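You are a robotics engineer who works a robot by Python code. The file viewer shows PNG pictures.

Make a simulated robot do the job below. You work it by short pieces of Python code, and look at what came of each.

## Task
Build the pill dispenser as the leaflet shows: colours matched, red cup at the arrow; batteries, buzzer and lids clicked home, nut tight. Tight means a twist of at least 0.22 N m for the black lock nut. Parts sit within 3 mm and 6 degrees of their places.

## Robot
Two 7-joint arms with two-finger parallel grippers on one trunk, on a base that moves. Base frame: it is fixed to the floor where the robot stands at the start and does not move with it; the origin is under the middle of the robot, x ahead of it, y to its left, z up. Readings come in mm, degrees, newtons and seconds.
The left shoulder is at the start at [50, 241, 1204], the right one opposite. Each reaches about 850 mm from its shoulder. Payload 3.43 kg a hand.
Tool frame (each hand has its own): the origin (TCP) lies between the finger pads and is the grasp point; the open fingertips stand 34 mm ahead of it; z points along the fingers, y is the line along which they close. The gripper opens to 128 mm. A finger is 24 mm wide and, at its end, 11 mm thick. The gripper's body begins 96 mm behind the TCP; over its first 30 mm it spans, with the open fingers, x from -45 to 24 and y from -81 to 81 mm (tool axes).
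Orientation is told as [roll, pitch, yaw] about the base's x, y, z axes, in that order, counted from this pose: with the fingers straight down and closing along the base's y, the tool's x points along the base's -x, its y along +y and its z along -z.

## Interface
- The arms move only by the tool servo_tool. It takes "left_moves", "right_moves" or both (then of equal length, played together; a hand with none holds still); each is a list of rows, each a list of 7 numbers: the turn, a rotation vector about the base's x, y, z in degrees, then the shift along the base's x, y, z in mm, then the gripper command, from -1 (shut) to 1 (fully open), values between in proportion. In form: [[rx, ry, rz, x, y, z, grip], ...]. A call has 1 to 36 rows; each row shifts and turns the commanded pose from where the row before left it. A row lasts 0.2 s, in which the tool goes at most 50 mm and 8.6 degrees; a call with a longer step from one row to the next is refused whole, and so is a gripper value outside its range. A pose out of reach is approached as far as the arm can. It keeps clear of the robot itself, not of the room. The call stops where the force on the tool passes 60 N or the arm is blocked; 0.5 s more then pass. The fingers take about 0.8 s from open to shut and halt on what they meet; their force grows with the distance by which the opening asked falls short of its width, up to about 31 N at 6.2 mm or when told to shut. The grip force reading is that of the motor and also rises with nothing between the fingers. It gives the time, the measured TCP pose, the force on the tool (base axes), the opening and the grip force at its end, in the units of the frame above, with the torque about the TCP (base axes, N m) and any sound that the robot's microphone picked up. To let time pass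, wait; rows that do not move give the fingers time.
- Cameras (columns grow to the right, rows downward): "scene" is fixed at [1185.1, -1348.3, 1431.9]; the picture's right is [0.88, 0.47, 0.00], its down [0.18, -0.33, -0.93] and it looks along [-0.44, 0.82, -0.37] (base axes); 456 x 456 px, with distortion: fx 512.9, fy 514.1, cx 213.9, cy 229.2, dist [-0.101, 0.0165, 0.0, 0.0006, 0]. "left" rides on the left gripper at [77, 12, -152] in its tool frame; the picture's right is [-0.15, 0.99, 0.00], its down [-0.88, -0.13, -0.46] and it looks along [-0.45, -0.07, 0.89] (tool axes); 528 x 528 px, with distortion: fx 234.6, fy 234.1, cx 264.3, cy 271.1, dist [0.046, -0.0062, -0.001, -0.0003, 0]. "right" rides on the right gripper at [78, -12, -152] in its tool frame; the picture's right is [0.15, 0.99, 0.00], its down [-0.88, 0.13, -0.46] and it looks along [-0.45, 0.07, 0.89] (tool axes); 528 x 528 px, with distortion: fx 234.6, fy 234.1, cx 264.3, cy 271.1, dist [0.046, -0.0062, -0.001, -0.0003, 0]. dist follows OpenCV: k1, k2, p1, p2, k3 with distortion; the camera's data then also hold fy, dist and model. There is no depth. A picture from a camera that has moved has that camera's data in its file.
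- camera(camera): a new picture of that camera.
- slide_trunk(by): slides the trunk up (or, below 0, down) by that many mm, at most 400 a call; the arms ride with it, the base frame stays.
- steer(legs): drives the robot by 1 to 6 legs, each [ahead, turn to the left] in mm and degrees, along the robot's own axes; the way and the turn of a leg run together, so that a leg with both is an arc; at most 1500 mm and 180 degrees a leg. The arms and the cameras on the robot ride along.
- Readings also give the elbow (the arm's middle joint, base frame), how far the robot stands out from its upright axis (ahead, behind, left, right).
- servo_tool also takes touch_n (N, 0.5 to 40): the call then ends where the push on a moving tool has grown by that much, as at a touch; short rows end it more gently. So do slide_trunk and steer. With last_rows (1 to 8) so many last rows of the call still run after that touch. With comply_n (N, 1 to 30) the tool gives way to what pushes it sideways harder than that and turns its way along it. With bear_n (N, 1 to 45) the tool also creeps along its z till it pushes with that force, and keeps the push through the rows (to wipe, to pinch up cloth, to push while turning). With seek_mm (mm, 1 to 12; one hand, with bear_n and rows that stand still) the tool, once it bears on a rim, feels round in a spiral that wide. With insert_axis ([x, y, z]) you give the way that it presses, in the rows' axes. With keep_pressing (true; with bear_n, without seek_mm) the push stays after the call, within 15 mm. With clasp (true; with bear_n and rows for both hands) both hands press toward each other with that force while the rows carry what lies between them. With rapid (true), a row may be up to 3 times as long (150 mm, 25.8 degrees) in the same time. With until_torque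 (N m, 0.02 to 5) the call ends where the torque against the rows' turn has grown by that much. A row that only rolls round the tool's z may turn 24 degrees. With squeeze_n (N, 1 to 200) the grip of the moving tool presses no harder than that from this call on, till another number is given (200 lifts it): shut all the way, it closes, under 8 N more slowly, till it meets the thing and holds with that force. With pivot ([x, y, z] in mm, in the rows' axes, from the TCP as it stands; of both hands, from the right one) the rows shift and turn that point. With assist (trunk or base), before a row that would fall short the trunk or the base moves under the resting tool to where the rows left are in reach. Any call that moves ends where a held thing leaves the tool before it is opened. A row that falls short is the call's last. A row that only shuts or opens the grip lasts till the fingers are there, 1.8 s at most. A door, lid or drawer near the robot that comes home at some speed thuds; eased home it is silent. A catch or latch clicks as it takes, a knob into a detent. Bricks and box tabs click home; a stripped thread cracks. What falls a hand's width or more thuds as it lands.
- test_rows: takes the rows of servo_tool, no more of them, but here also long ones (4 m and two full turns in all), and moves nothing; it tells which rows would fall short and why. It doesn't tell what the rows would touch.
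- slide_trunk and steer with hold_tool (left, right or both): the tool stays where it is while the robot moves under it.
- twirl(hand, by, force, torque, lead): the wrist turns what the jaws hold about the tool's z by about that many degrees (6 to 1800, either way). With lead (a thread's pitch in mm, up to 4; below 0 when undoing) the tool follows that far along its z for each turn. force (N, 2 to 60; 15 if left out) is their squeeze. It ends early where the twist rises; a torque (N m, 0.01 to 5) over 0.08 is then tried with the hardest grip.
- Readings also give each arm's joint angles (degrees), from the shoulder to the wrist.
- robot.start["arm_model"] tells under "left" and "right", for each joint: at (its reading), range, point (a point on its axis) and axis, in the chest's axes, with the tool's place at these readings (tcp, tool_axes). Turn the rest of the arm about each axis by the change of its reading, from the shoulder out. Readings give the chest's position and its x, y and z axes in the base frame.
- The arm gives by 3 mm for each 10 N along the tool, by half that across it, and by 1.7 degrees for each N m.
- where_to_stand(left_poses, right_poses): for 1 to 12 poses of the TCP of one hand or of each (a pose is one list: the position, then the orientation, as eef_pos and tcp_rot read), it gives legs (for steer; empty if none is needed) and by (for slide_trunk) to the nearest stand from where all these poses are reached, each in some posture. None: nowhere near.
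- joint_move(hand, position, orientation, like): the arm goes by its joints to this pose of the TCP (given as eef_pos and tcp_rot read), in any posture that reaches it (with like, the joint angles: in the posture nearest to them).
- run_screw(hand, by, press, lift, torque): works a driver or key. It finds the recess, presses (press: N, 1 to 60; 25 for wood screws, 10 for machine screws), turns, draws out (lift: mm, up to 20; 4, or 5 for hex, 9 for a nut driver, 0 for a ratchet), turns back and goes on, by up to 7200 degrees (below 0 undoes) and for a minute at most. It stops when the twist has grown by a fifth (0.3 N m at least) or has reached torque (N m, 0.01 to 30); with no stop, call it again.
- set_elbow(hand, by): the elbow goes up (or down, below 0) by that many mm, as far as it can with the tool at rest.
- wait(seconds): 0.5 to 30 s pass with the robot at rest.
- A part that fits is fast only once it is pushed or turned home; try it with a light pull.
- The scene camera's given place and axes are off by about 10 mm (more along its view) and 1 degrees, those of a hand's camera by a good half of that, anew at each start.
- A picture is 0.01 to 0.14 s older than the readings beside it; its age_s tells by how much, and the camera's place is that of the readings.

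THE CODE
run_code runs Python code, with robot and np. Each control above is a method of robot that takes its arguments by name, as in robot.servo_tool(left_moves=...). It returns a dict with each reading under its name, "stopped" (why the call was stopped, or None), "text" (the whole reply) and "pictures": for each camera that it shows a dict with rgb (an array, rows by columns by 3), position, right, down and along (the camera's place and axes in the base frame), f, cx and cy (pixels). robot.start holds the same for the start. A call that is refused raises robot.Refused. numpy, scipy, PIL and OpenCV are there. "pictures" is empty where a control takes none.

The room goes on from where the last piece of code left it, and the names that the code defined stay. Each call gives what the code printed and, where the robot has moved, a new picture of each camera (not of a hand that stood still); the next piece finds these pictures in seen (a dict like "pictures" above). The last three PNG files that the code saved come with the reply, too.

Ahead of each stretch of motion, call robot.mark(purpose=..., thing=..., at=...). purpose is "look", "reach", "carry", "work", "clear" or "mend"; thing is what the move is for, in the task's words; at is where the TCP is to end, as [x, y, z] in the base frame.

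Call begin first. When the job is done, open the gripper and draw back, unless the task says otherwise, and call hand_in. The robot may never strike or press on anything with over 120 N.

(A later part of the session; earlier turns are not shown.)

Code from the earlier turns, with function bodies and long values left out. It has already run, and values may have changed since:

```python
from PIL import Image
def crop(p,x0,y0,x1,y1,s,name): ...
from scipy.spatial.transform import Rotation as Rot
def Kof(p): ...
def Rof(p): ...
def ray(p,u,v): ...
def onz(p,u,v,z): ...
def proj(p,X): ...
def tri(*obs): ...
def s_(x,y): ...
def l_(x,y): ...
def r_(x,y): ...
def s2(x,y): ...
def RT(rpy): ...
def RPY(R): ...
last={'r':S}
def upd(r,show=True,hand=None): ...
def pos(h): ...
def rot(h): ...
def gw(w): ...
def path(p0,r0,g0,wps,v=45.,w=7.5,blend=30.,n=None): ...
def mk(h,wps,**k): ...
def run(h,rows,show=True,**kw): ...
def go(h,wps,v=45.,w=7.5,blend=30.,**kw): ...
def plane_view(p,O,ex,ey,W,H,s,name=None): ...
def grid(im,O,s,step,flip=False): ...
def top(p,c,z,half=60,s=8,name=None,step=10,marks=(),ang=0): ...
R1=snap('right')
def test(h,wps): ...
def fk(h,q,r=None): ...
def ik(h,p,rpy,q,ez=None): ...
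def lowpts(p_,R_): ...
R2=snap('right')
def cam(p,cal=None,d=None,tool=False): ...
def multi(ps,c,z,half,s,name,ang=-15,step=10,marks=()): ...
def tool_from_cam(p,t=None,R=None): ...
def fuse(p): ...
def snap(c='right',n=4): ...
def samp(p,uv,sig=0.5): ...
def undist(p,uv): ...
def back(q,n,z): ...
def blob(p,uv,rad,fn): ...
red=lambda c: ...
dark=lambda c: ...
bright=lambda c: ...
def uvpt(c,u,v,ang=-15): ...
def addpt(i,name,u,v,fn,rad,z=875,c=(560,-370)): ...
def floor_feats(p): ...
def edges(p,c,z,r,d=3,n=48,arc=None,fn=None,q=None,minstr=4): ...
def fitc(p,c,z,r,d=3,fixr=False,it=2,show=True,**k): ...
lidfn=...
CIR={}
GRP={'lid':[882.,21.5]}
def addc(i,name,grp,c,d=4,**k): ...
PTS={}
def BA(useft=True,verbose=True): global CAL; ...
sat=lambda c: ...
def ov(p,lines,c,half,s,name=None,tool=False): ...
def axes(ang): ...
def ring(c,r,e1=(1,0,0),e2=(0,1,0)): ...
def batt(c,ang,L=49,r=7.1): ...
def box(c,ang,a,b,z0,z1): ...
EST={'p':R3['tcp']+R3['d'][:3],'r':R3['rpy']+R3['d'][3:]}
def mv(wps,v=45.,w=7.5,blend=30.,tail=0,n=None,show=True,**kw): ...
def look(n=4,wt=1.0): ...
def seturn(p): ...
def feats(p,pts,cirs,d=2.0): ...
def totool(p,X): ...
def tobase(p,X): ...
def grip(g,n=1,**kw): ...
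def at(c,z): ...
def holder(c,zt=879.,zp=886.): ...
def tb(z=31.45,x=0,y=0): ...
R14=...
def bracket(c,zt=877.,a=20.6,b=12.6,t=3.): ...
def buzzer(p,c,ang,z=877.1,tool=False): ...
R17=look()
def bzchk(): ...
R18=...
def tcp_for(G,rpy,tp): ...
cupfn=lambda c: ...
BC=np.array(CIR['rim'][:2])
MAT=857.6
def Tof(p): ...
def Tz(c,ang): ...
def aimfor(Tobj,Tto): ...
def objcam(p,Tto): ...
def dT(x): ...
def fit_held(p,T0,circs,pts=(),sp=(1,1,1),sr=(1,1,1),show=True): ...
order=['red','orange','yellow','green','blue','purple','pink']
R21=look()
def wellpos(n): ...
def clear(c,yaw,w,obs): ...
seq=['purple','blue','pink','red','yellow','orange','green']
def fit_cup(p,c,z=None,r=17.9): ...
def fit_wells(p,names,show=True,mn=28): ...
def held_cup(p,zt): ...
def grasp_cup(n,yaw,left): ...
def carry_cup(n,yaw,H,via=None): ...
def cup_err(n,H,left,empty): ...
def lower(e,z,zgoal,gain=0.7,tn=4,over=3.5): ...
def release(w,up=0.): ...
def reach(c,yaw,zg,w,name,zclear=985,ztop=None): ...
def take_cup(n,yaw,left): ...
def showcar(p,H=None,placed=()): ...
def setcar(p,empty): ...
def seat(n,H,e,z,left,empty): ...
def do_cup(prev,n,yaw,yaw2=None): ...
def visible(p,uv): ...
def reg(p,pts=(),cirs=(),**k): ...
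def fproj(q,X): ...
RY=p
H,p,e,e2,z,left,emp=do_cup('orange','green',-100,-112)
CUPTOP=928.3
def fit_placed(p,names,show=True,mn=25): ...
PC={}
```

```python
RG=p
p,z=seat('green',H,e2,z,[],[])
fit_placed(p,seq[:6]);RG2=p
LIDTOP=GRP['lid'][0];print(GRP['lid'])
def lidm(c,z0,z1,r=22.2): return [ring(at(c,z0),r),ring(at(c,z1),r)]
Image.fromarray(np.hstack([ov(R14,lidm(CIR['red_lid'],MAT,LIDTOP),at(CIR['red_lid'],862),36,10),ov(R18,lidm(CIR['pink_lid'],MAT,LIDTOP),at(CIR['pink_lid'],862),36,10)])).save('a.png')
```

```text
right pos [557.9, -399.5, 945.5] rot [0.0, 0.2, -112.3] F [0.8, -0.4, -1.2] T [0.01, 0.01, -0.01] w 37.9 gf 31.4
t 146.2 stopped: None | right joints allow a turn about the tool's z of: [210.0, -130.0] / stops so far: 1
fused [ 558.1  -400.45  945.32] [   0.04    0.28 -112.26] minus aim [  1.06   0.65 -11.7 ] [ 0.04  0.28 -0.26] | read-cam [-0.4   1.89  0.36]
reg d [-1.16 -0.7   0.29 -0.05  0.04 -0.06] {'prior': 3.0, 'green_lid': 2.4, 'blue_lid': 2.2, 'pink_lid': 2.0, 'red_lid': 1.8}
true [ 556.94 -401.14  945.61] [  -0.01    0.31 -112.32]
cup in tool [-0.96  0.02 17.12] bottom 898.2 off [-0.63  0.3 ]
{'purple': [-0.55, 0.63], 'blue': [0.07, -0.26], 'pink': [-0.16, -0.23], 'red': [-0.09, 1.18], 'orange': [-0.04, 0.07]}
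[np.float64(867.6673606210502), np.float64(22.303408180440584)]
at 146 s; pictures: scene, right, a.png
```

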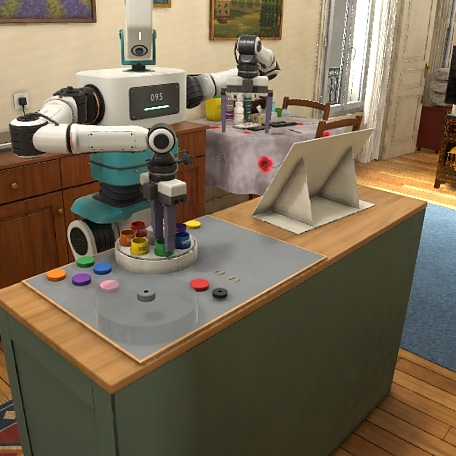

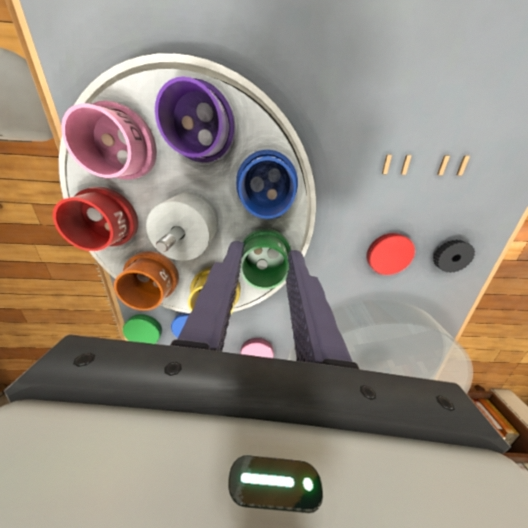

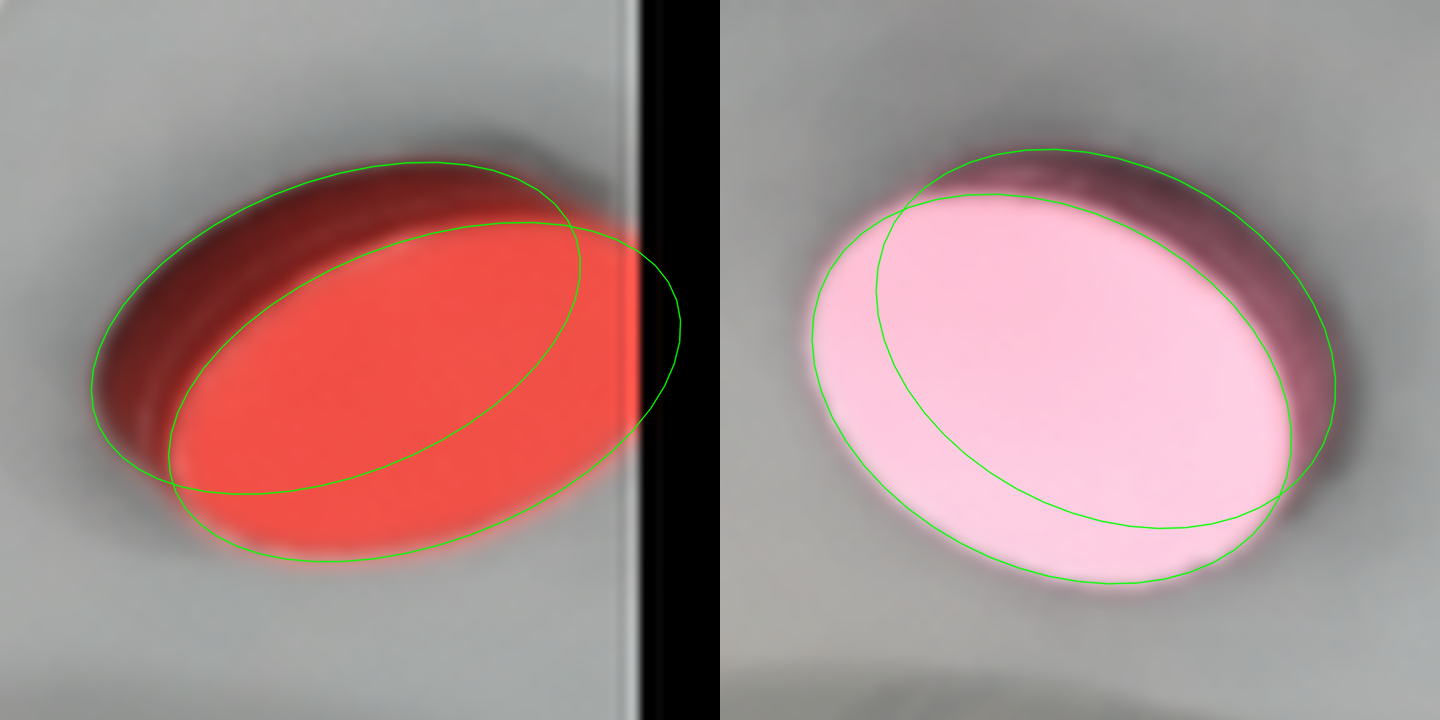

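```python
multi([R1,R17,RY,R2],[420,-520],860,110,3.2,'a.png',step=20)
print('cover hole',tri((cam(R2),*blob(R2,[828/3-.5,958/3-.5],3,dark)),(cam(R21),*blob(R21,[60+933/3-.5,1077/3-.5],3,dark))))
COV=tri((cam(R2),*blob(R2,[828/3-.5,958/3-.5],3,dark)),(cam(R21),*blob(R21,[60+933/3-.5,1077/3-.5],3,dark)))[0]
L=[ring(at(COV,z),r) for z,r in((MAT,106),(915,106),(COV[2],17),(915,17))]
Image.fromarray(np.hstack([ov(R2,L,at(COV,890),70,5),ov(R21,L,at(COV,890),70,5)])).save('b.png')
```

```text
cover hole (array([ 649.79, -611.88,  915.76]), [0.1, 0.1])
at 146 s; pictures: a.png, b.png
```

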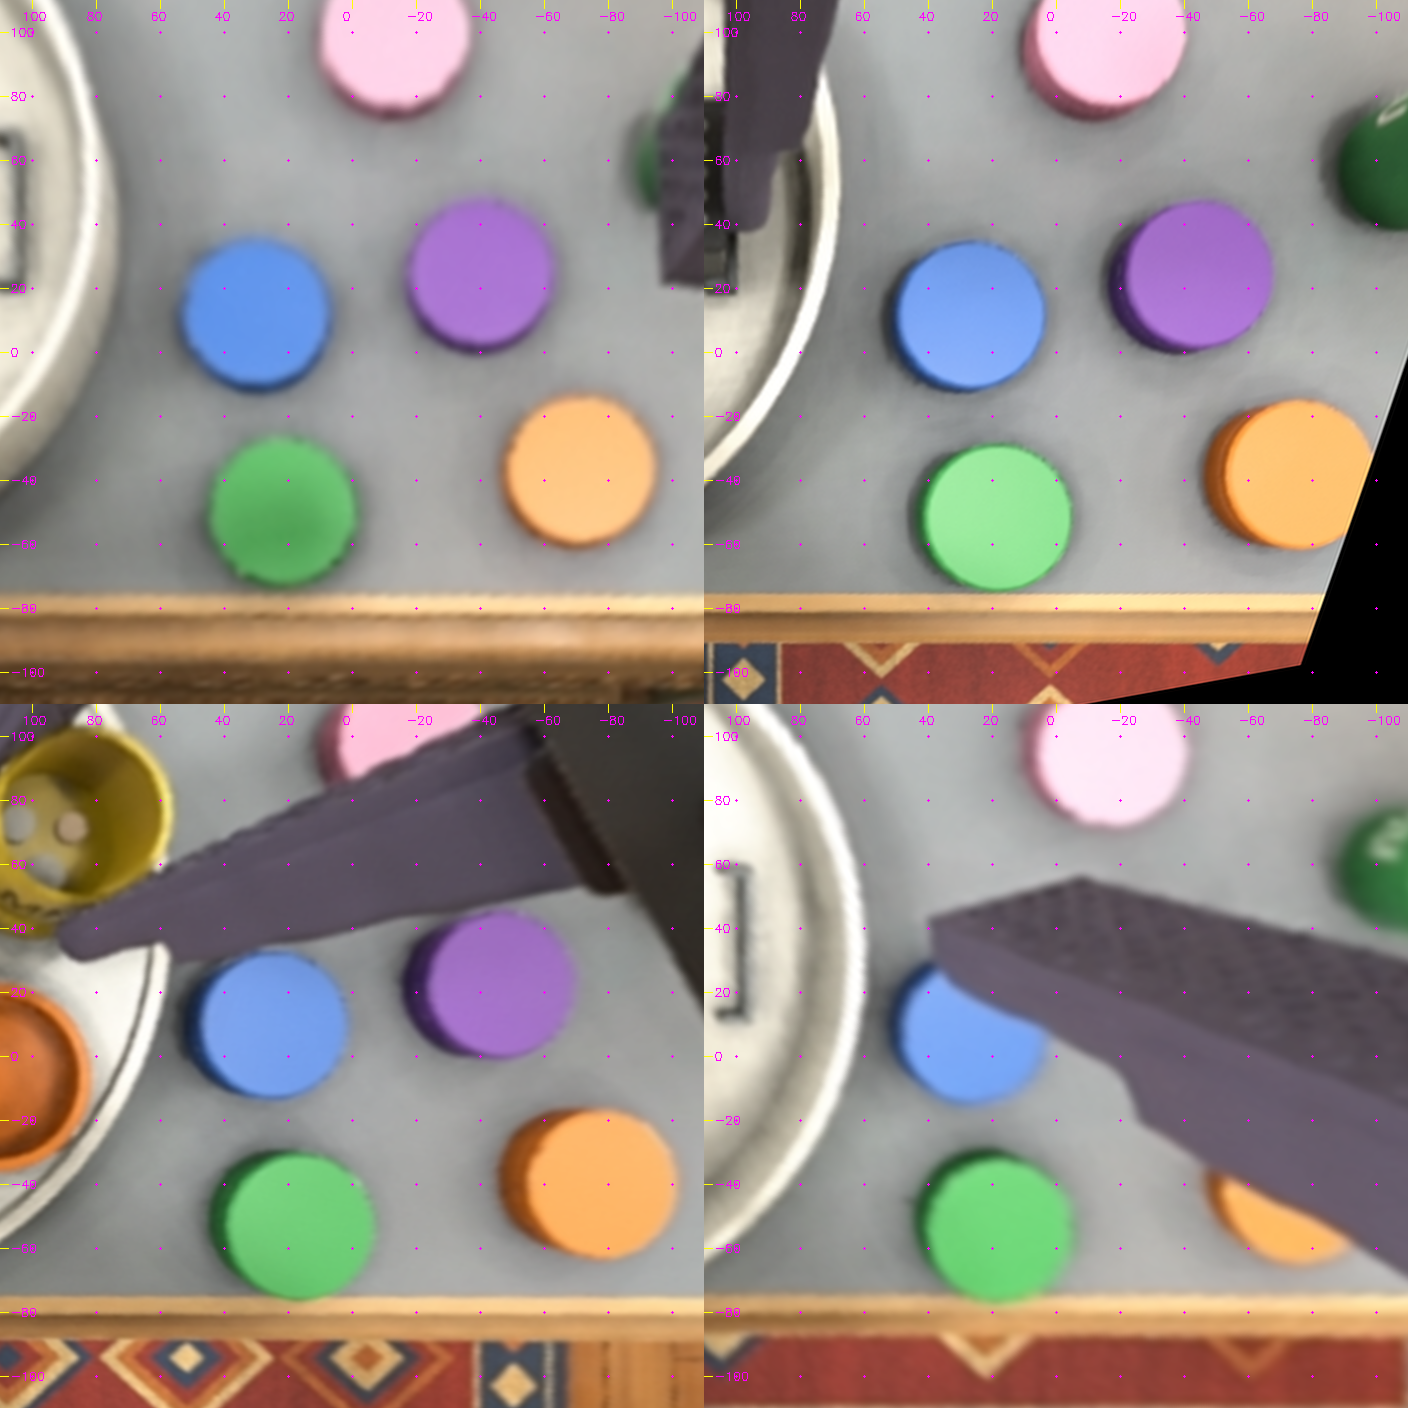

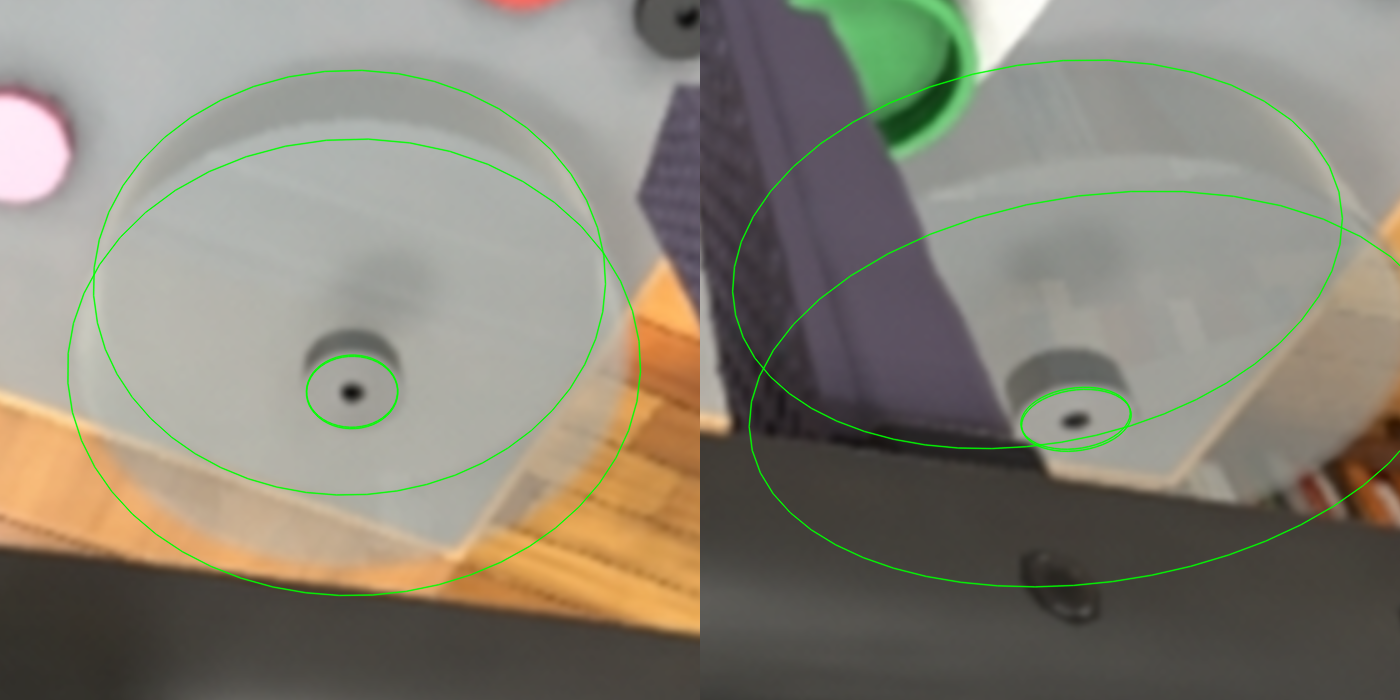

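```python
lseq=['red','pink','purple','blue','orange','green','yellow']
NUT=PTS['nut']
for i,n in enumerate(lseq):
    o1=[(CIR[m+'_lid'],22.3) for m in lseq[i+1:]]+[(BC,106),(COV,106),(NUT,18)];o2=[(wellpos(m),22.3 if m in lseq[:i] else 20) for m in order if m!=n]+[(BC,22)]
    print(n,[(y,int(clear(CIR[n+'_lid'],y,53,o1)),int(clear(wellpos(n),y,51,o2))) for y in range(-165,-10,15)])
```

```text
red [(-165, 22, 4), (-150, 15, 2), (-135, 7, 5), (-120, 3, 9), (-105, 5, 10), (-90, 4, 9), (-75, 5, 6), (-60, 12, 2), (-45, 21, 4), (-30, 22, 3), (-15, 23, 3)]
pink [(-165, 15, 9), (-150, 9, 10), (-135, 6, 8), (-120, 6, 3), (-105, 7, 2), (-90, 6, 4), (-75, 8, 2), (-60, 14, 0), (-45, 22, 1), (-30, 30, 1), (-15, 32, 0)]
purple [(-165, 8, 2), (-150, 12, 3), (-135, 19, 3), (-120, 13, 1), (-105, 7, 0), (-90, 6, 1), (-75, 7, 0), (-60, 5, 2), (-45, 9, 9), (-30, 9, 11), (-15, 9, 9)]
blue [(-165, 11, 0), (-150, 14, 1), (-135, 5, 1), (-120, 0, 0), (-105, 1, 5), (-90, 1, 10), (-75, 0, 11), (-60, 5, 9), (-45, 7, 4), (-30, 8, 2), (-15, 7, 4)]
orange [(-165, 30, 1), (-150, 34, 0), (-135, 41, 2), (-120, 50, 4), (-105, 58, 2), (-90, 58, 3), (-75, 51, 9), (-60, 41, 10), (-45, 34, 11), (-30, 30, 7), (-15, 31, 1)]
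green [(-165, 48, 1), (-150, 57, 8), (-135, 65, 11), (-120, 58, 11), (-105, 49, 8), (-90, 41, 2), (-75, 37, 3), (-60, 36, 3), (-45, 38, 2), (-30, 36, 0), (-15, 37, 1)]
yellow [(-165, 82, 10), (-150, 82, 3), (-135, 85, 0), (-120, 91, 1), (-105, 99, 0), (-90, 99, 0), (-75, 99, 1), (-60, 96, 1), (-45, 89, 0), (-30, 84, 4), (-15, 82, 10)]
at 146 s; pictures: none, as the robot has not moved
```

```python
lseq=['red','pink','green','blue','orange','purple','yellow']
for i,n in enumerate(lseq):
    o1=[(CIR[m+'_lid'],22.3) for m in lseq[i+1:]]+[(BC,106),(COV,106),(NUT,18)]
    if n in('green','blue','orange','purple'): print(n,[(y,int(clear(CIR[n+'_lid'],y,53,o1))) for y in range(-165,-10,15)])
a=fit_placed(RY,order[:2]+order[4:]);b=fit_placed(RG,seq[:6]);c=fit_placed(RG2,seq[:6])
LZ=893.8
def held_lid(p,n,zt):
    q=cam(p,tool=True);p['dil']=3
    f=fitc(p,[0,0],zt,22.3,3,fn=lidfn[n],fixr=True,show=False,q=q,n=72);p.pop('dil')
    return np.r_[f[0],zt]
def lidreg(p,left,extra=()): reg(p,[],[m+'_lid' for m in left]+list(extra))
def take_lid(n,yaw):
    left=lseq[lseq.index(n)+1:];c=CIR[n+'_lid'][:2]
    reach(c,yaw,LZ,53,n+' lid');grip(-1)
    p=look();lidreg(p,left,['rim'])
    zt=totool(p,at(c,LIDTOP))[2];H=held_lid(p,n,zt);print('lid in tool',H);return H,p
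def carry_lid(n,yaw,H,gap=3.5):
    w=PC.get(n,wellpos(n));t=tcp_for(at(w,CUPTOP+gap),[0,0,yaw],H+[0,0,10]);p0=EST['p']
    d=(t-p0)[:2];s=np.clip((BC-p0[:2])@d/(d@d),0,1);near=np.linalg.norm(p0[:2]+s*d-BC)
    zc=1014 if near<57 else max(990,t[2]+14)
    robot.mark(purpose='carry',thing=n+' lid',at=(t-[0,0,gap+8]).tolist())
    wps=[(at(p0,975),None,None),(at(p0+0.25*(t-p0),zc),None,None),(at(t,zc),[0,0,yaw],None),(t+[0,0,6],None,None)]
    rows=path(EST['p'],EST['r'],-1,wps,v=36,blend=14)+[[0,0,0,0,0,-3,-1],[0,0,0,0,0,-2,-1],[0,0,0,0,0,-1,-1],[0.]*6+[-1]]
    run('right',rows);EST['p']=t.copy();EST['r']=np.array([0,0,yaw],float)
robot.mark(purpose='clear',thing='green cup',at=at(wellpos('green'),985).tolist())
release(49)
p=look();lidreg(p,lseq);d=fit_placed(p,order)
H,p=take_lid('red',-107);RL=p
d=fit_placed(p,order)
ov(p,[ring(H,22.3),ring(H+[0,0,10],22.3)],H,50,8,'a.png',tool=True);
```

```text
green [(-165, 22), (-150, 14), (-135, 5), (-120, 0), (-105, 1), (-90, 1), (-75, 0), (-60, 5), (-45, 14), (-30, 22), (-15, 30)]
blue [(-165, 8), (-150, 12), (-135, 19), (-120, 29), (-105, 32), (-90, 22), (-75, 14), (-60, 9), (-45, 7), (-30, 8), (-15, 7)]
orange [(-165, 37), (-150, 30), (-135, 22), (-120, 13), (-105, 7), (-90, 6), (-75, 7), (-60, 5), (-45, 9), (-30, 16), (-15, 26)]
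purple [(-165, 76), (-150, 81), (-135, 80), (-120, 78), (-105, 80), (-90, 79), (-75, 79), (-60, 77), (-45, 74), (-30, 74), (-15, 75)]
{'red': [-0.61, 0.81], 'blue': [-0.65, -0.29], 'purple': [-1.41, 0.45], 'pink': [-0.85, -0.52]}
{'purple': [-0.76, 0.49], 'blue': [-0.09, -0.32], 'pink': [-0.27, -0.46], 'red': [-0.08, 0.92], 'orange': [0.03, -0.06]}
{'purple': [-0.55, 0.63], 'blue': [0.07, -0.26], 'pink': [-0.16, -0.23], 'red': [-0.09, 1.18], 'orange': [-0.04, 0.07]}
right pos [557.9, -399.5, 945.4] rot [0.0, 0.2, -112.3] F [0.4, 0.0, 0.8] T [-0.01, -0.02, 0.0] w 49.2 gf 0.1
t 147.0 stopped: None | right joints allow a turn about the tool's z of: [210.0, -130.0] / stops so far: 1
fused [ 558.09 -400.45  945.28] [   0.04    0.27 -112.27] minus aim [ 1.06  0.64 -0.34] [ 0.04  0.27 -0.27] | read-cam [-0.39  1.91  0.25]
reg d [-1.03 -0.84  0.16 -0.04  0.05 -0.04] {'prior': 2.9, 'red_lid': 1.7, 'pink_lid': 1.9, 'green_lid': 2.2}
true [ 557.06 -401.29  945.44] [  -0.      0.32 -112.3 ]
{'red': [-0.05, 0.99], 'orange': [0.03, -0.12], 'green': [-0.52, 0.22], 'blue': [0.08, -0.4], 'purple': [-0.56, 0.45], 'pink': [-0.15, -0.42]}
right pos [683.8, -446.5, 893.7] rot [0.0, 0.2, -107.1] F [-0.3, -0.8, -0.1] T [0.02, 0.02, -0.01] w 52.1 gf 0.1
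t 150.0 stopped: None | right joints allow a turn about the tool's z of: [240.0, -100.0] / stops so far: 1
right pos [683.7, -446.8, 893.8] rot [0.1, 0.2, -107.0] F [0.6, -0.1, -0.3] T [0.02, 0.0, 0.0] w 43.6 gf 31.0
t 151.1 stopped: None | right joints allow a turn about the tool's z of: [240.0, -100.0] / stops so far: 1
fused [ 684.01 -447.47  894.  ] [   0.05    0.21 -106.93] minus aim [ 1.22 -0.02  0.2 ] [0.05 0.21 0.07] | read-cam [-0.61  1.33 -0.39]
reg d [-0.63  0.11  0.15  0.01 -0.    0.01] {'prior': 1.3, 'rim': 1.4}
true [ 683.38 -447.36  894.15] [   0.07    0.21 -106.92]
lid in tool [-0.6   0.11 26.48]
{'green': [-0.31, -0.11]}
at 151 s; pictures: scene, right, a.png
```

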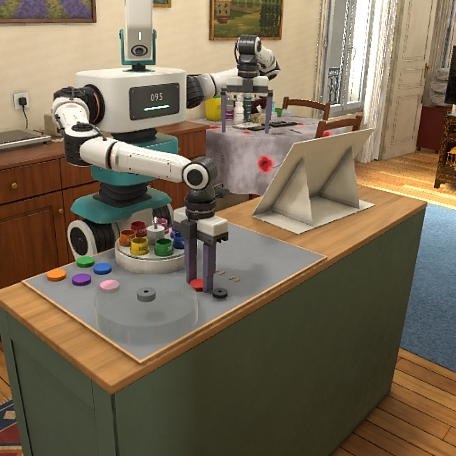

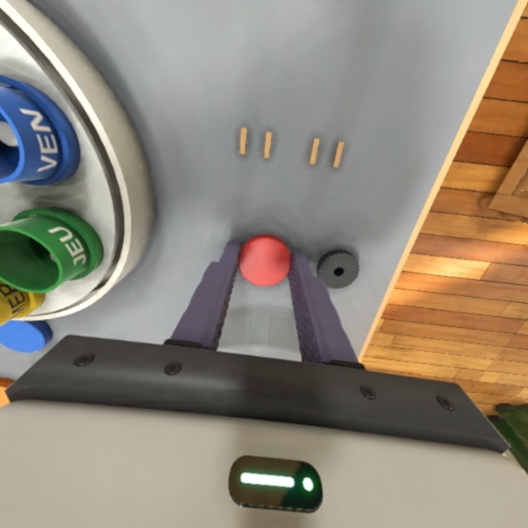

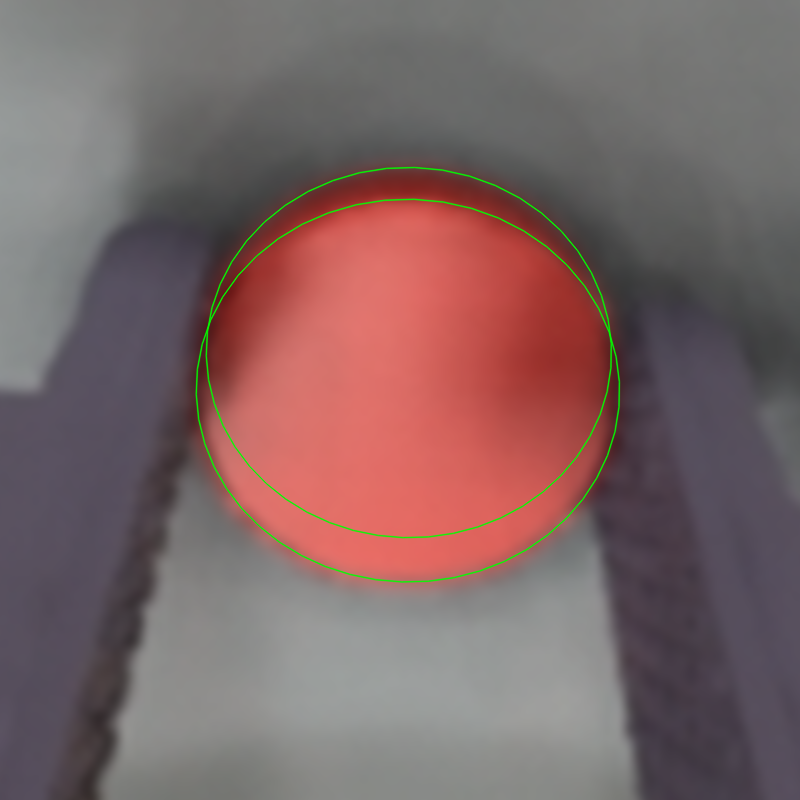

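```python
for m,o in dict(red=(-0.1,1.0),orange=(0,-0.05),green=(-0.5,0.2),blue=(0.05,-0.35),purple=(-0.6,0.5),pink=(-0.2,-0.4),yellow=(0.45,0.6)).items(): PC[m]=wellpos(m)+o
DONE=[];PL={};LTOP=[930.5]
def lid_err(n,H):
    left=lseq[lseq.index(n)+1:]
    p=look();lidreg(p,left)
    H2=held_lid(p,n,H[2]);b=tobase(p,H2+[0,0,10]);d=fit_placed(p,[m for m in order if m!=n and m not in DONE],show=False)
    sh={m:v-PC[m] for m,v in d.items()}
    for m in DONE:
        f=fitc(p,PL[m],LTOP[0],22.3,2.2,fn=lidfn[m],fixr=True,show=False) if m in PL else None
        if f and len(f[2])>=30: sh[m+'L']=f[0]-PL[m]
    s=np.median(list(sh.values()),0) if sh else np.zeros(2)
    e=b[:2]-PC[n];print({m:v.round(2).tolist() for m,v in sh.items()});print('lid in tool',H2,'lid bottom z %.1f'%b[2],'off map',e,'off seen',e-s);return p,e,e-s,b[2]
def showlid(p,n,H):
    L=[ring(at(PC[m],CUPTOP),17.9) for m in order if m not in DONE and m!=n]+[ring(tobase(p,H),22.3)]+[ring(at(PL.get(m,PC[m]),LTOP[0]),22.3) for m in DONE]
    ov(p,L,at((BC+p['tcp'][:2])/2,920),140,4,'a.png')
carry_lid('red',-105,H)
p,e,e2,z=lid_err('red',H);showlid(p,'red',H)
```

```text
right pos [435.9, -339.0, 968.7] rot [0.1, 0.1, -105.0] F [-0.6, -0.2, 0.9] T [-0.03, -0.02, 0.0] w 43.6 gf 30.9
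t 154.6 stopped: None | right joints allow a turn about the tool's z of: [190.0, -150.0] / stops so far: 1
fused [ 436.28 -339.14  969.2 ] [   0.08    0.13 -105.06] minus aim [ 0.52 -0.76  0.92] [ 0.08  0.13 -0.06] | read-cam [-0.76  0.27 -1.01]
reg d [-0.16  0.64 -0.64  0.05  0.   -0.01] {'prior': 2.0, 'green_lid': 1.8, 'blue_lid': 2.3}
true [ 436.12 -338.5   968.56] [   0.13    0.13 -105.07]
{'orange': [-0.11, 0.26], 'green': [-0.79, 0.15], 'blue': [-0.73, -0.0], 'purple': [-0.89, 0.11], 'pink': [-0.76, -0.03]}
lid in tool [-0.51  0.78 26.48] lid bottom z 932.1 off map [ 1.1  -0.12] off seen [ 1.86 -0.23]
at 155 s; pictures: scene, right, a.png
```

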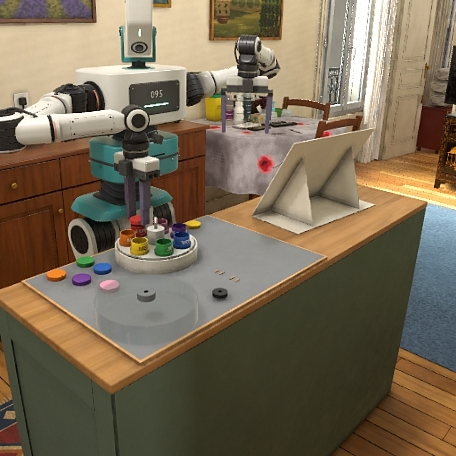

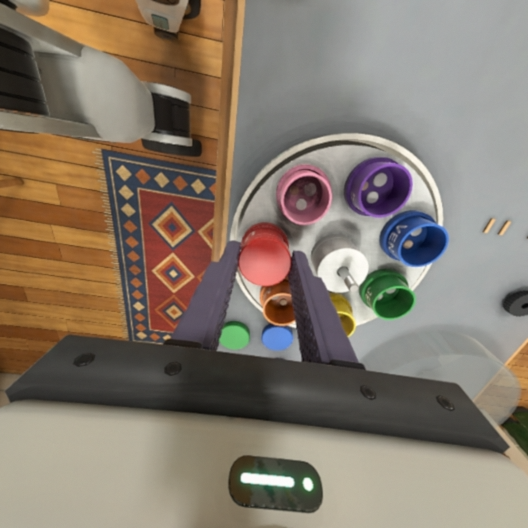

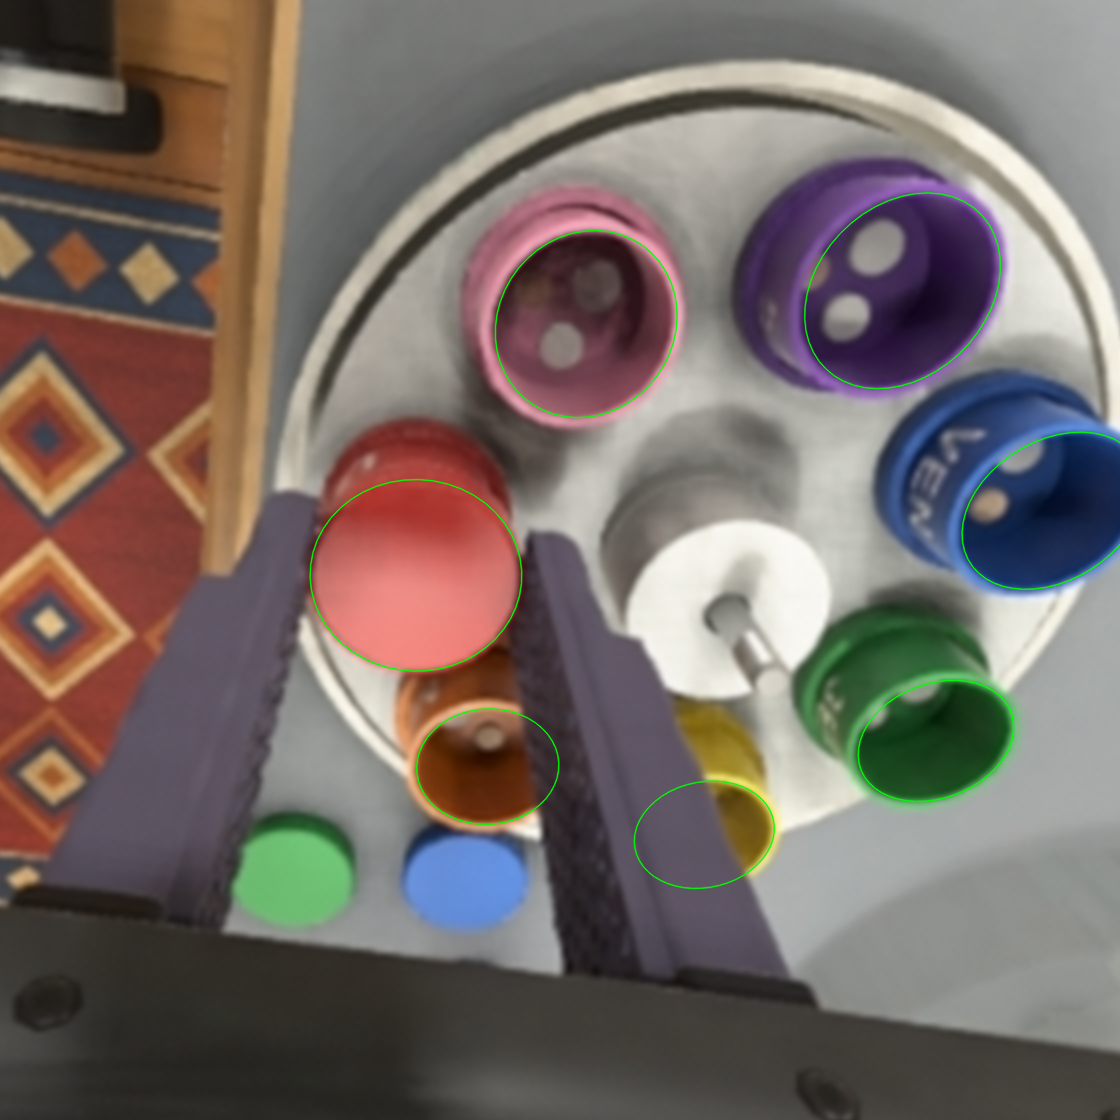

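```python
RH=p
for zt in (926.3,926.8,927.3,927.8,928.3):
    CUPTOP=zt;res=[fit_placed(q_,nm,show=False,mn=35) for q_,nm in ((RY,['red','blue','purple','pink']),(RG,seq[:6]),(RG2,seq[:6]),(RH,order[1:]))]
    sp=[np.array([r_[m] for r_ in res if m in r_]) for m in order];print(zt,np.sqrt(np.mean(np.concatenate([((s-s.mean(0))**2).sum(1) for s in sp if len(s)>1]))).round(3))
CUPTOP=927.4;res=[fit_placed(q_,nm,mn=35) for q_,nm in ((RY,['red','blue','purple','pink']),(RG,seq[:6]),(RG2,seq[:6]),(RH,order[1:]))]
for m in order:
    v=[r_[m] for r_ in res if m in r_]
    if v: PC[m]=np.mean(v,0)
def held_lid(p,n,zt,x0=0.):
    q=cam(p,tool=True);p['dil']=3
    uv=edges(p,[x0,0],zt,22.3,2.5,n=30,arc=(130,230),fn=lidfn[n],q=q);p.pop('dil')
    X=back(q,undist(p,uv),zt);x=np.median(X[:,0]+np.sqrt(np.clip(22.45**2-X[:,1]**2,0,None)))
    return np.array([x,0,zt])
print(held_lid(RL,'red',26.48),held_lid(RH,'red',26.48))
H[1]=0;print('error',tobase(RH,H+[0,0,10])[:2]-PC['red'])
```

```text
926.3 0.435
926.8 0.278
927.3 0.171
927.8 0.199
928.3 0.335
{'red': [-0.79, 0.87], 'blue': [-0.11, -0.26], 'purple': [-1.05, 0.77], 'pink': [-0.79, -0.29]}
{'purple': [-0.99, 0.63], 'blue': [-0.12, -0.46], 'pink': [-0.8, -0.32], 'red': [-0.82, 0.84], 'orange': [-0.62, -0.45]}
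{'purple': [-0.78, 0.78], 'blue': [0.04, -0.42], 'pink': [-0.71, -0.08], 'red': [-0.86, 1.08], 'orange': [-0.73, -0.35]}
{'green': [-0.76, -0.4], 'blue': [-0.08, -0.72], 'purple': [-1.07, 0.42], 'pink': [-0.84, -0.59]}
[-0.78  0.   26.48] [-0.91  0.   26.48]
error [1.05 0.07]
at 155 s; pictures: none, as the robot has not moved
```

```python
H[0]=-0.7
def lid_state(n,H,full=False):
    p=look();lidreg(p,lseq[lseq.index(n)+1:]);H2=held_lid(p,n,H[2],H[0]);b=tobase(p,H+[0,0,10])
    d=fit_placed(p,[m for m in order if m!=n and m not in DONE],show=False)
    print({m:(v-PC[m]).round(2).tolist() for m,v in d.items()});print('lid in tool',H2,'bottom z %.1f'%b[2],'off',b[:2]-PC[n]);return p,b
robot.mark(purpose='work',thing='red lid',at=at(PC['red'],955).tolist())
r=lower(np.array([1.05,0.3]),932.1,921,gain=0.85,tn=3,over=0)
p,b=lid_state('red',H);showlid(p,'red',H)
```

```text
right pos [434.3, -339.9, 960.4] rot [0.2, 0.1, -105.0] F [-0.2, 0.8, -0.4] T [0.01, -0.01, 0.03] w 43.6 gf 30.9
t 156.5 stopped: stopped in row 6 (right hand): the force on the tool changed by as much as was asked; the commanded pose now lies on the row's line, as far along as the tool got | right joints allow a turn about the tool's z of: [190.0, -150.0] / stops so far: 1 / stopped in row 6 (right hand): the force on the tool changed by as much as was asked; the commanded pose now lies on the row's line, as far along as the tool got
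fused [ 435.34 -339.95  961.06] [   0.12    0.2  -105.06] minus aim [ 0.48 -1.32 -7.23] [ 0.12  0.2  -0.06] | read-cam [-2.08  0.09 -1.31]
reg d [ 0.05  0.7  -0.63  0.05 -0.01 -0.01] {'prior': 2.0, 'green_lid': 2.0, 'blue_lid': 2.8}
true [ 435.39 -339.25  960.43] [   0.17    0.19 -105.07]
{'orange': [-0.3, 1.37], 'green': [0.77, -2.45], 'blue': [1.1, -1.63], 'purple': [-0.16, -0.32], 'pink': [-0.64, 0.23]}
lid in tool [-0.76  0.   26.48] bottom z 923.9 off [ 0.34 -0.75]
at 156 s; pictures: scene, right, a.png
```

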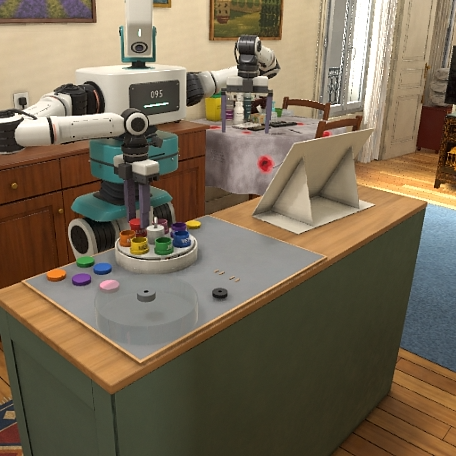

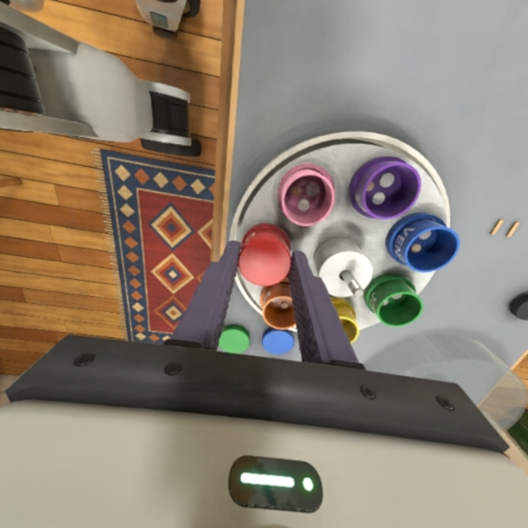

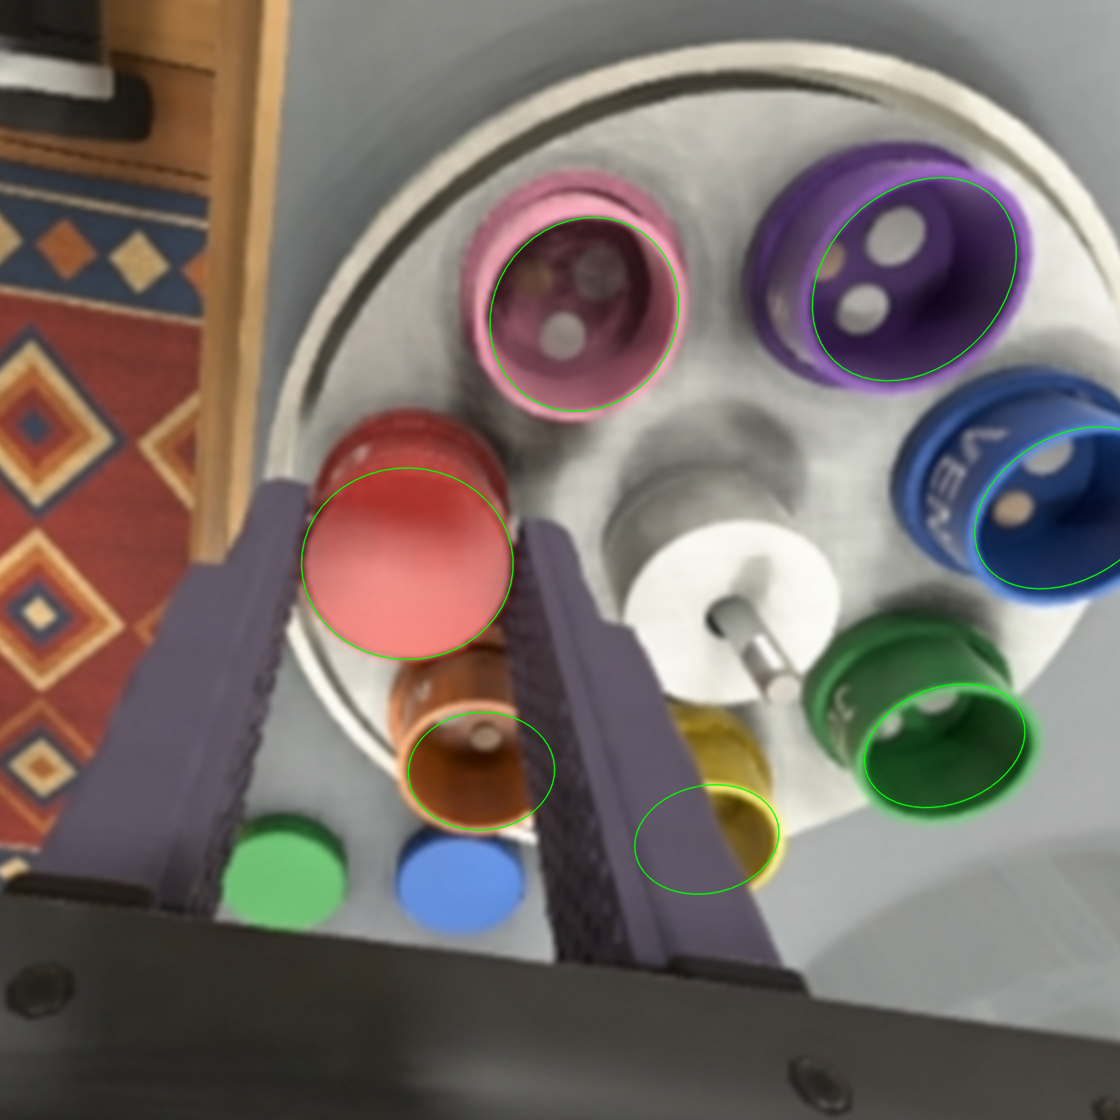

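```python
def car_tilt(p,n,show=True):
    T0=np.linalg.inv(Tof(p))@Tz(at(BC,893.7),0)
    cs=[(PC[m]-BC,CUPTOP-893.7,17.9,cupfn,48) for m in order if m!=n and m not in DONE]+[(PL[m]-BC,LTOP[0]-893.7,22.3,lidfn[m],48) for m in DONE if m in PL]
    T=fit_held(p,T0,cs,sp=(.7,.7,1),sr=(3,3,.5),show=False);T=fit_held(p,T,cs,sp=(.7,.7,1),sr=(3,3,.5),show=False)
    T=Tof(p)@T;c=T[:3,:3]@np.r_[PC[n]-BC,CUPTOP-893.7]+T[:3,3]
    if show: print('carousel shift',T[:3,3]-at(BC,893.7),'rot',np.degrees(Rot.from_matrix(T[:3,:3]).as_rotvec()),'cup top at',c)
    return T,c
T,c=car_tilt(p,'red');print('lid bottom minus cup top',b-c)
T_,c_=car_tilt(RH,'red')
Image.fromarray(np.hstack([ov(q_,[],H+[0,0,10],36,11,tool=True) for q_ in (RH,p)])).save('a.png')
Image.fromarray(np.hstack([ov(q_,[ring(tobase(q_,H),22.3),ring(tobase(q_,H+[0,0,10]),22.3),ring(cc,20),ring(cc-[0,0,21.4],20),ring(cc-[0,0,21.4],24)],tobase(q_,H+[0,0,10]),36,11) for q_,cc in ((RH,c_),(p,c))])).save('b.png')
```

```text
carousel shift [ 0.61 -0.17  0.84] rot [-0.27 -2.43 -0.14] cup top at [ 434.27 -338.89  925.23]
lid bottom minus cup top [ 1.05 -0.9  -1.29]
carousel shift [ 0.06 -0.29 -0.29] rot [ 0.13 -0.08  0.02] cup top at [ 434.99 -339.44  927.05]
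at 156 s; pictures: a.png, b.png
```

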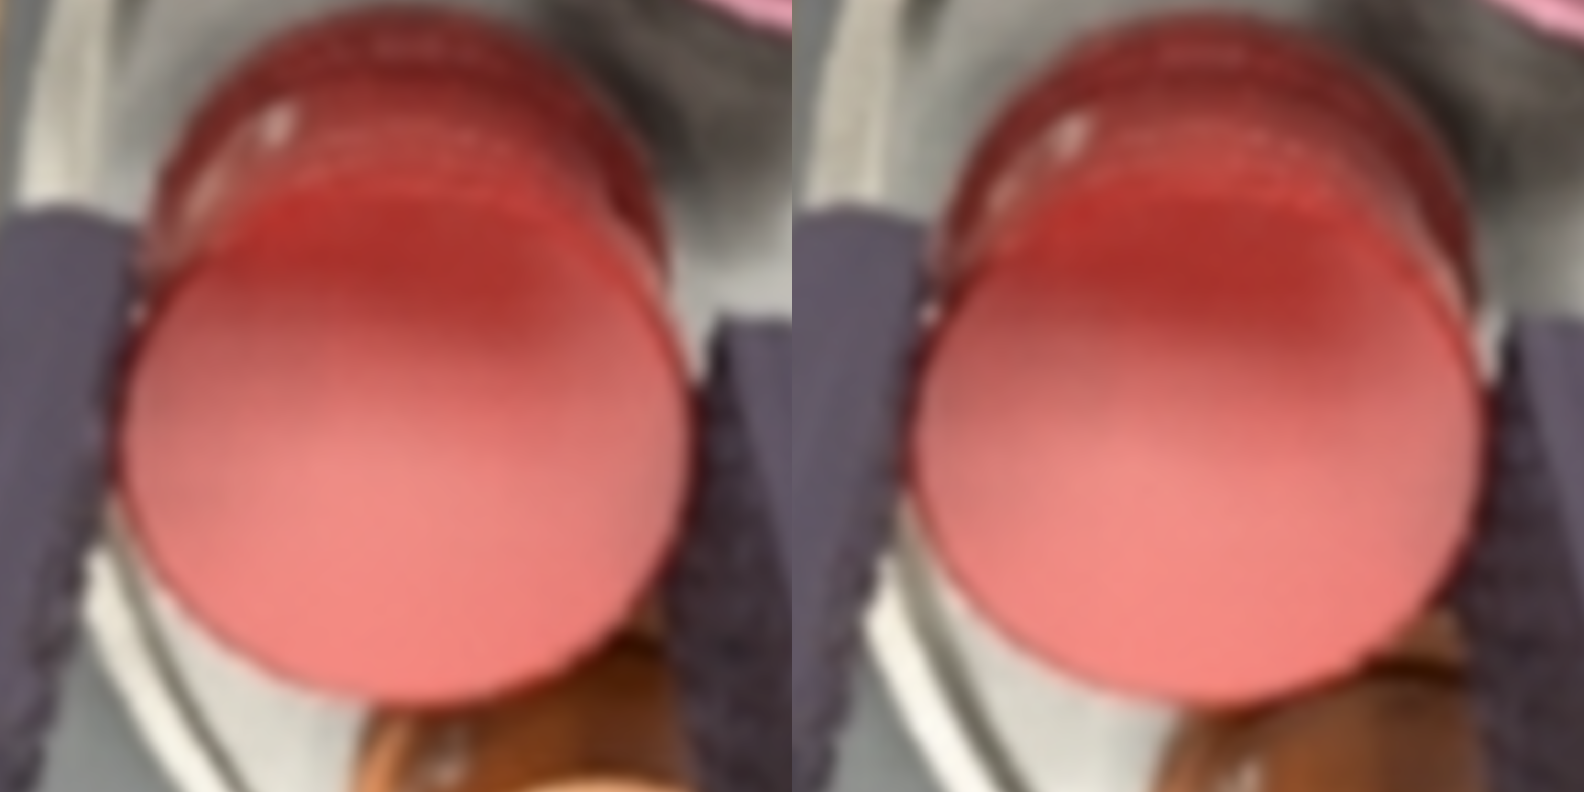

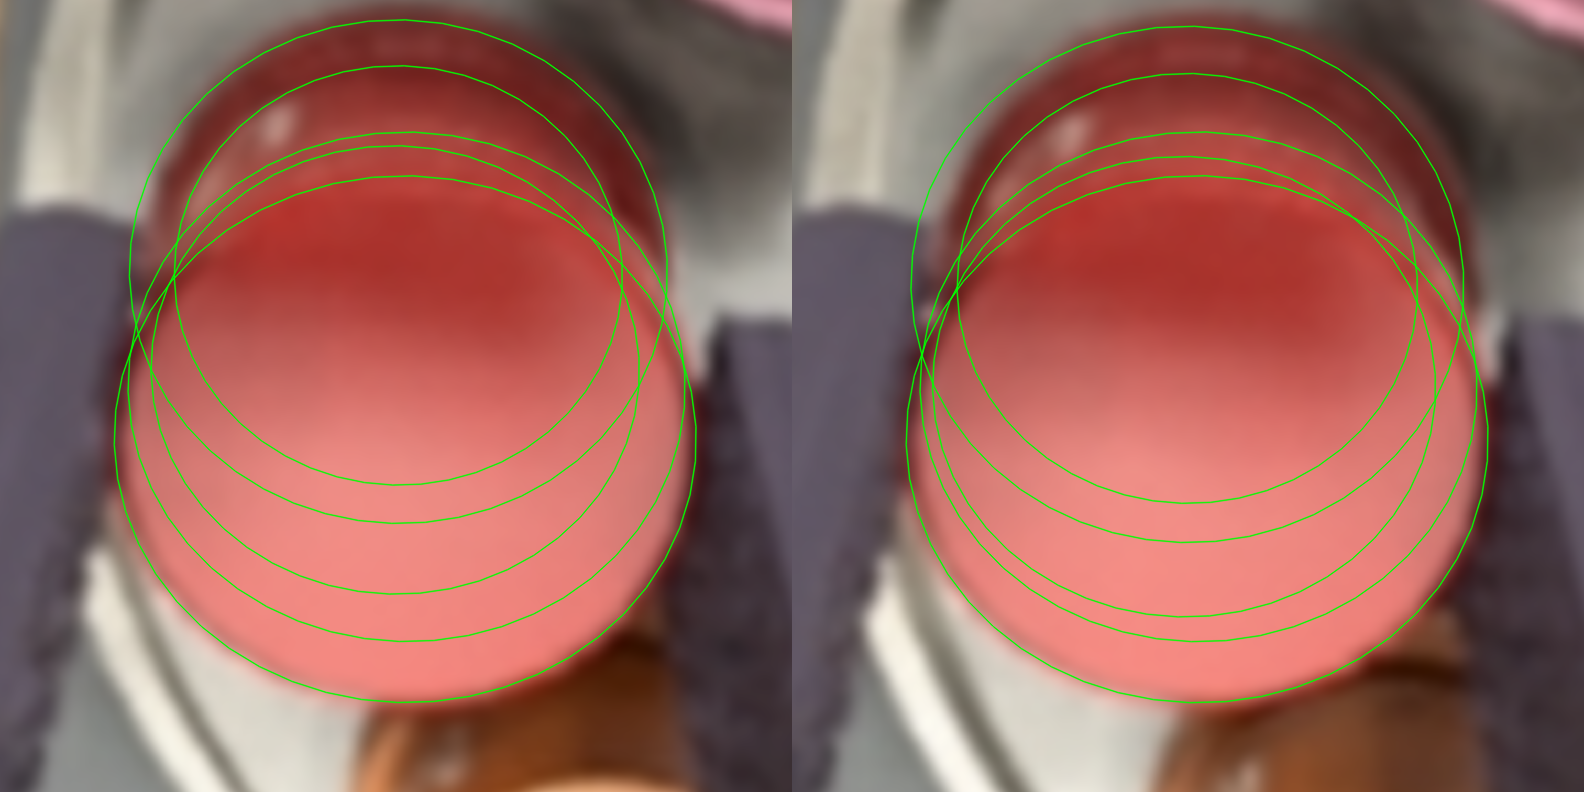

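```python
r=run('right',[[0,0,0,-0.7,0.6,0,-1]]+[[0,0,0,0,0,-1.5,-1]]*9,touch_n=18)
p,b=lid_state('red',H);T,c=car_tilt(p,'red');print('lid bottom minus cup top',b-c)
showlid(p,'red',H)
```

```text
right pos [435.1, -336.1, 953.0] rot [0.5, 0.3, -105.1] F [-3.5, -0.4, 16.4] T [-0.06, -0.03, 0.03] w 43.5 gf 31.1
t 158.8 stopped: None | right joints allow a turn about the tool's z of: [190.0, -150.0] / heard: snap / stops so far: 1
fused [ 434.87 -336.66  953.54] [   0.48    0.27 -105.12] minus aim [  0.01   1.96 -14.74] [ 0.48  0.27 -0.12] | read-cam [ 0.45  1.13 -1.07]
reg d [ 0.17 -0.25  0.29 -0.02  0.    0.02] {'prior': 1.0, 'green_lid': 2.3, 'blue_lid': 2.9}
true [ 435.04 -336.92  953.83] [   0.46    0.27 -105.09]
{'orange': [-0.68, 2.14], 'green': [0.68, -2.9], 'blue': [1.22, -1.59], 'purple': [0.65, 0.29], 'pink': [0.27, 1.54]}
lid in tool [-1.45  0.   26.48] bottom z 917.3 off [0.22 1.52]
carousel shift [0.88 0.08 1.06] rot [-1.18 -2.45 -0.86] cup top at [ 434.76 -337.27  925.13]
lid bottom minus cup top [ 0.44 -0.25 -7.78]
at 159 s; pictures: scene, right, a.png
```

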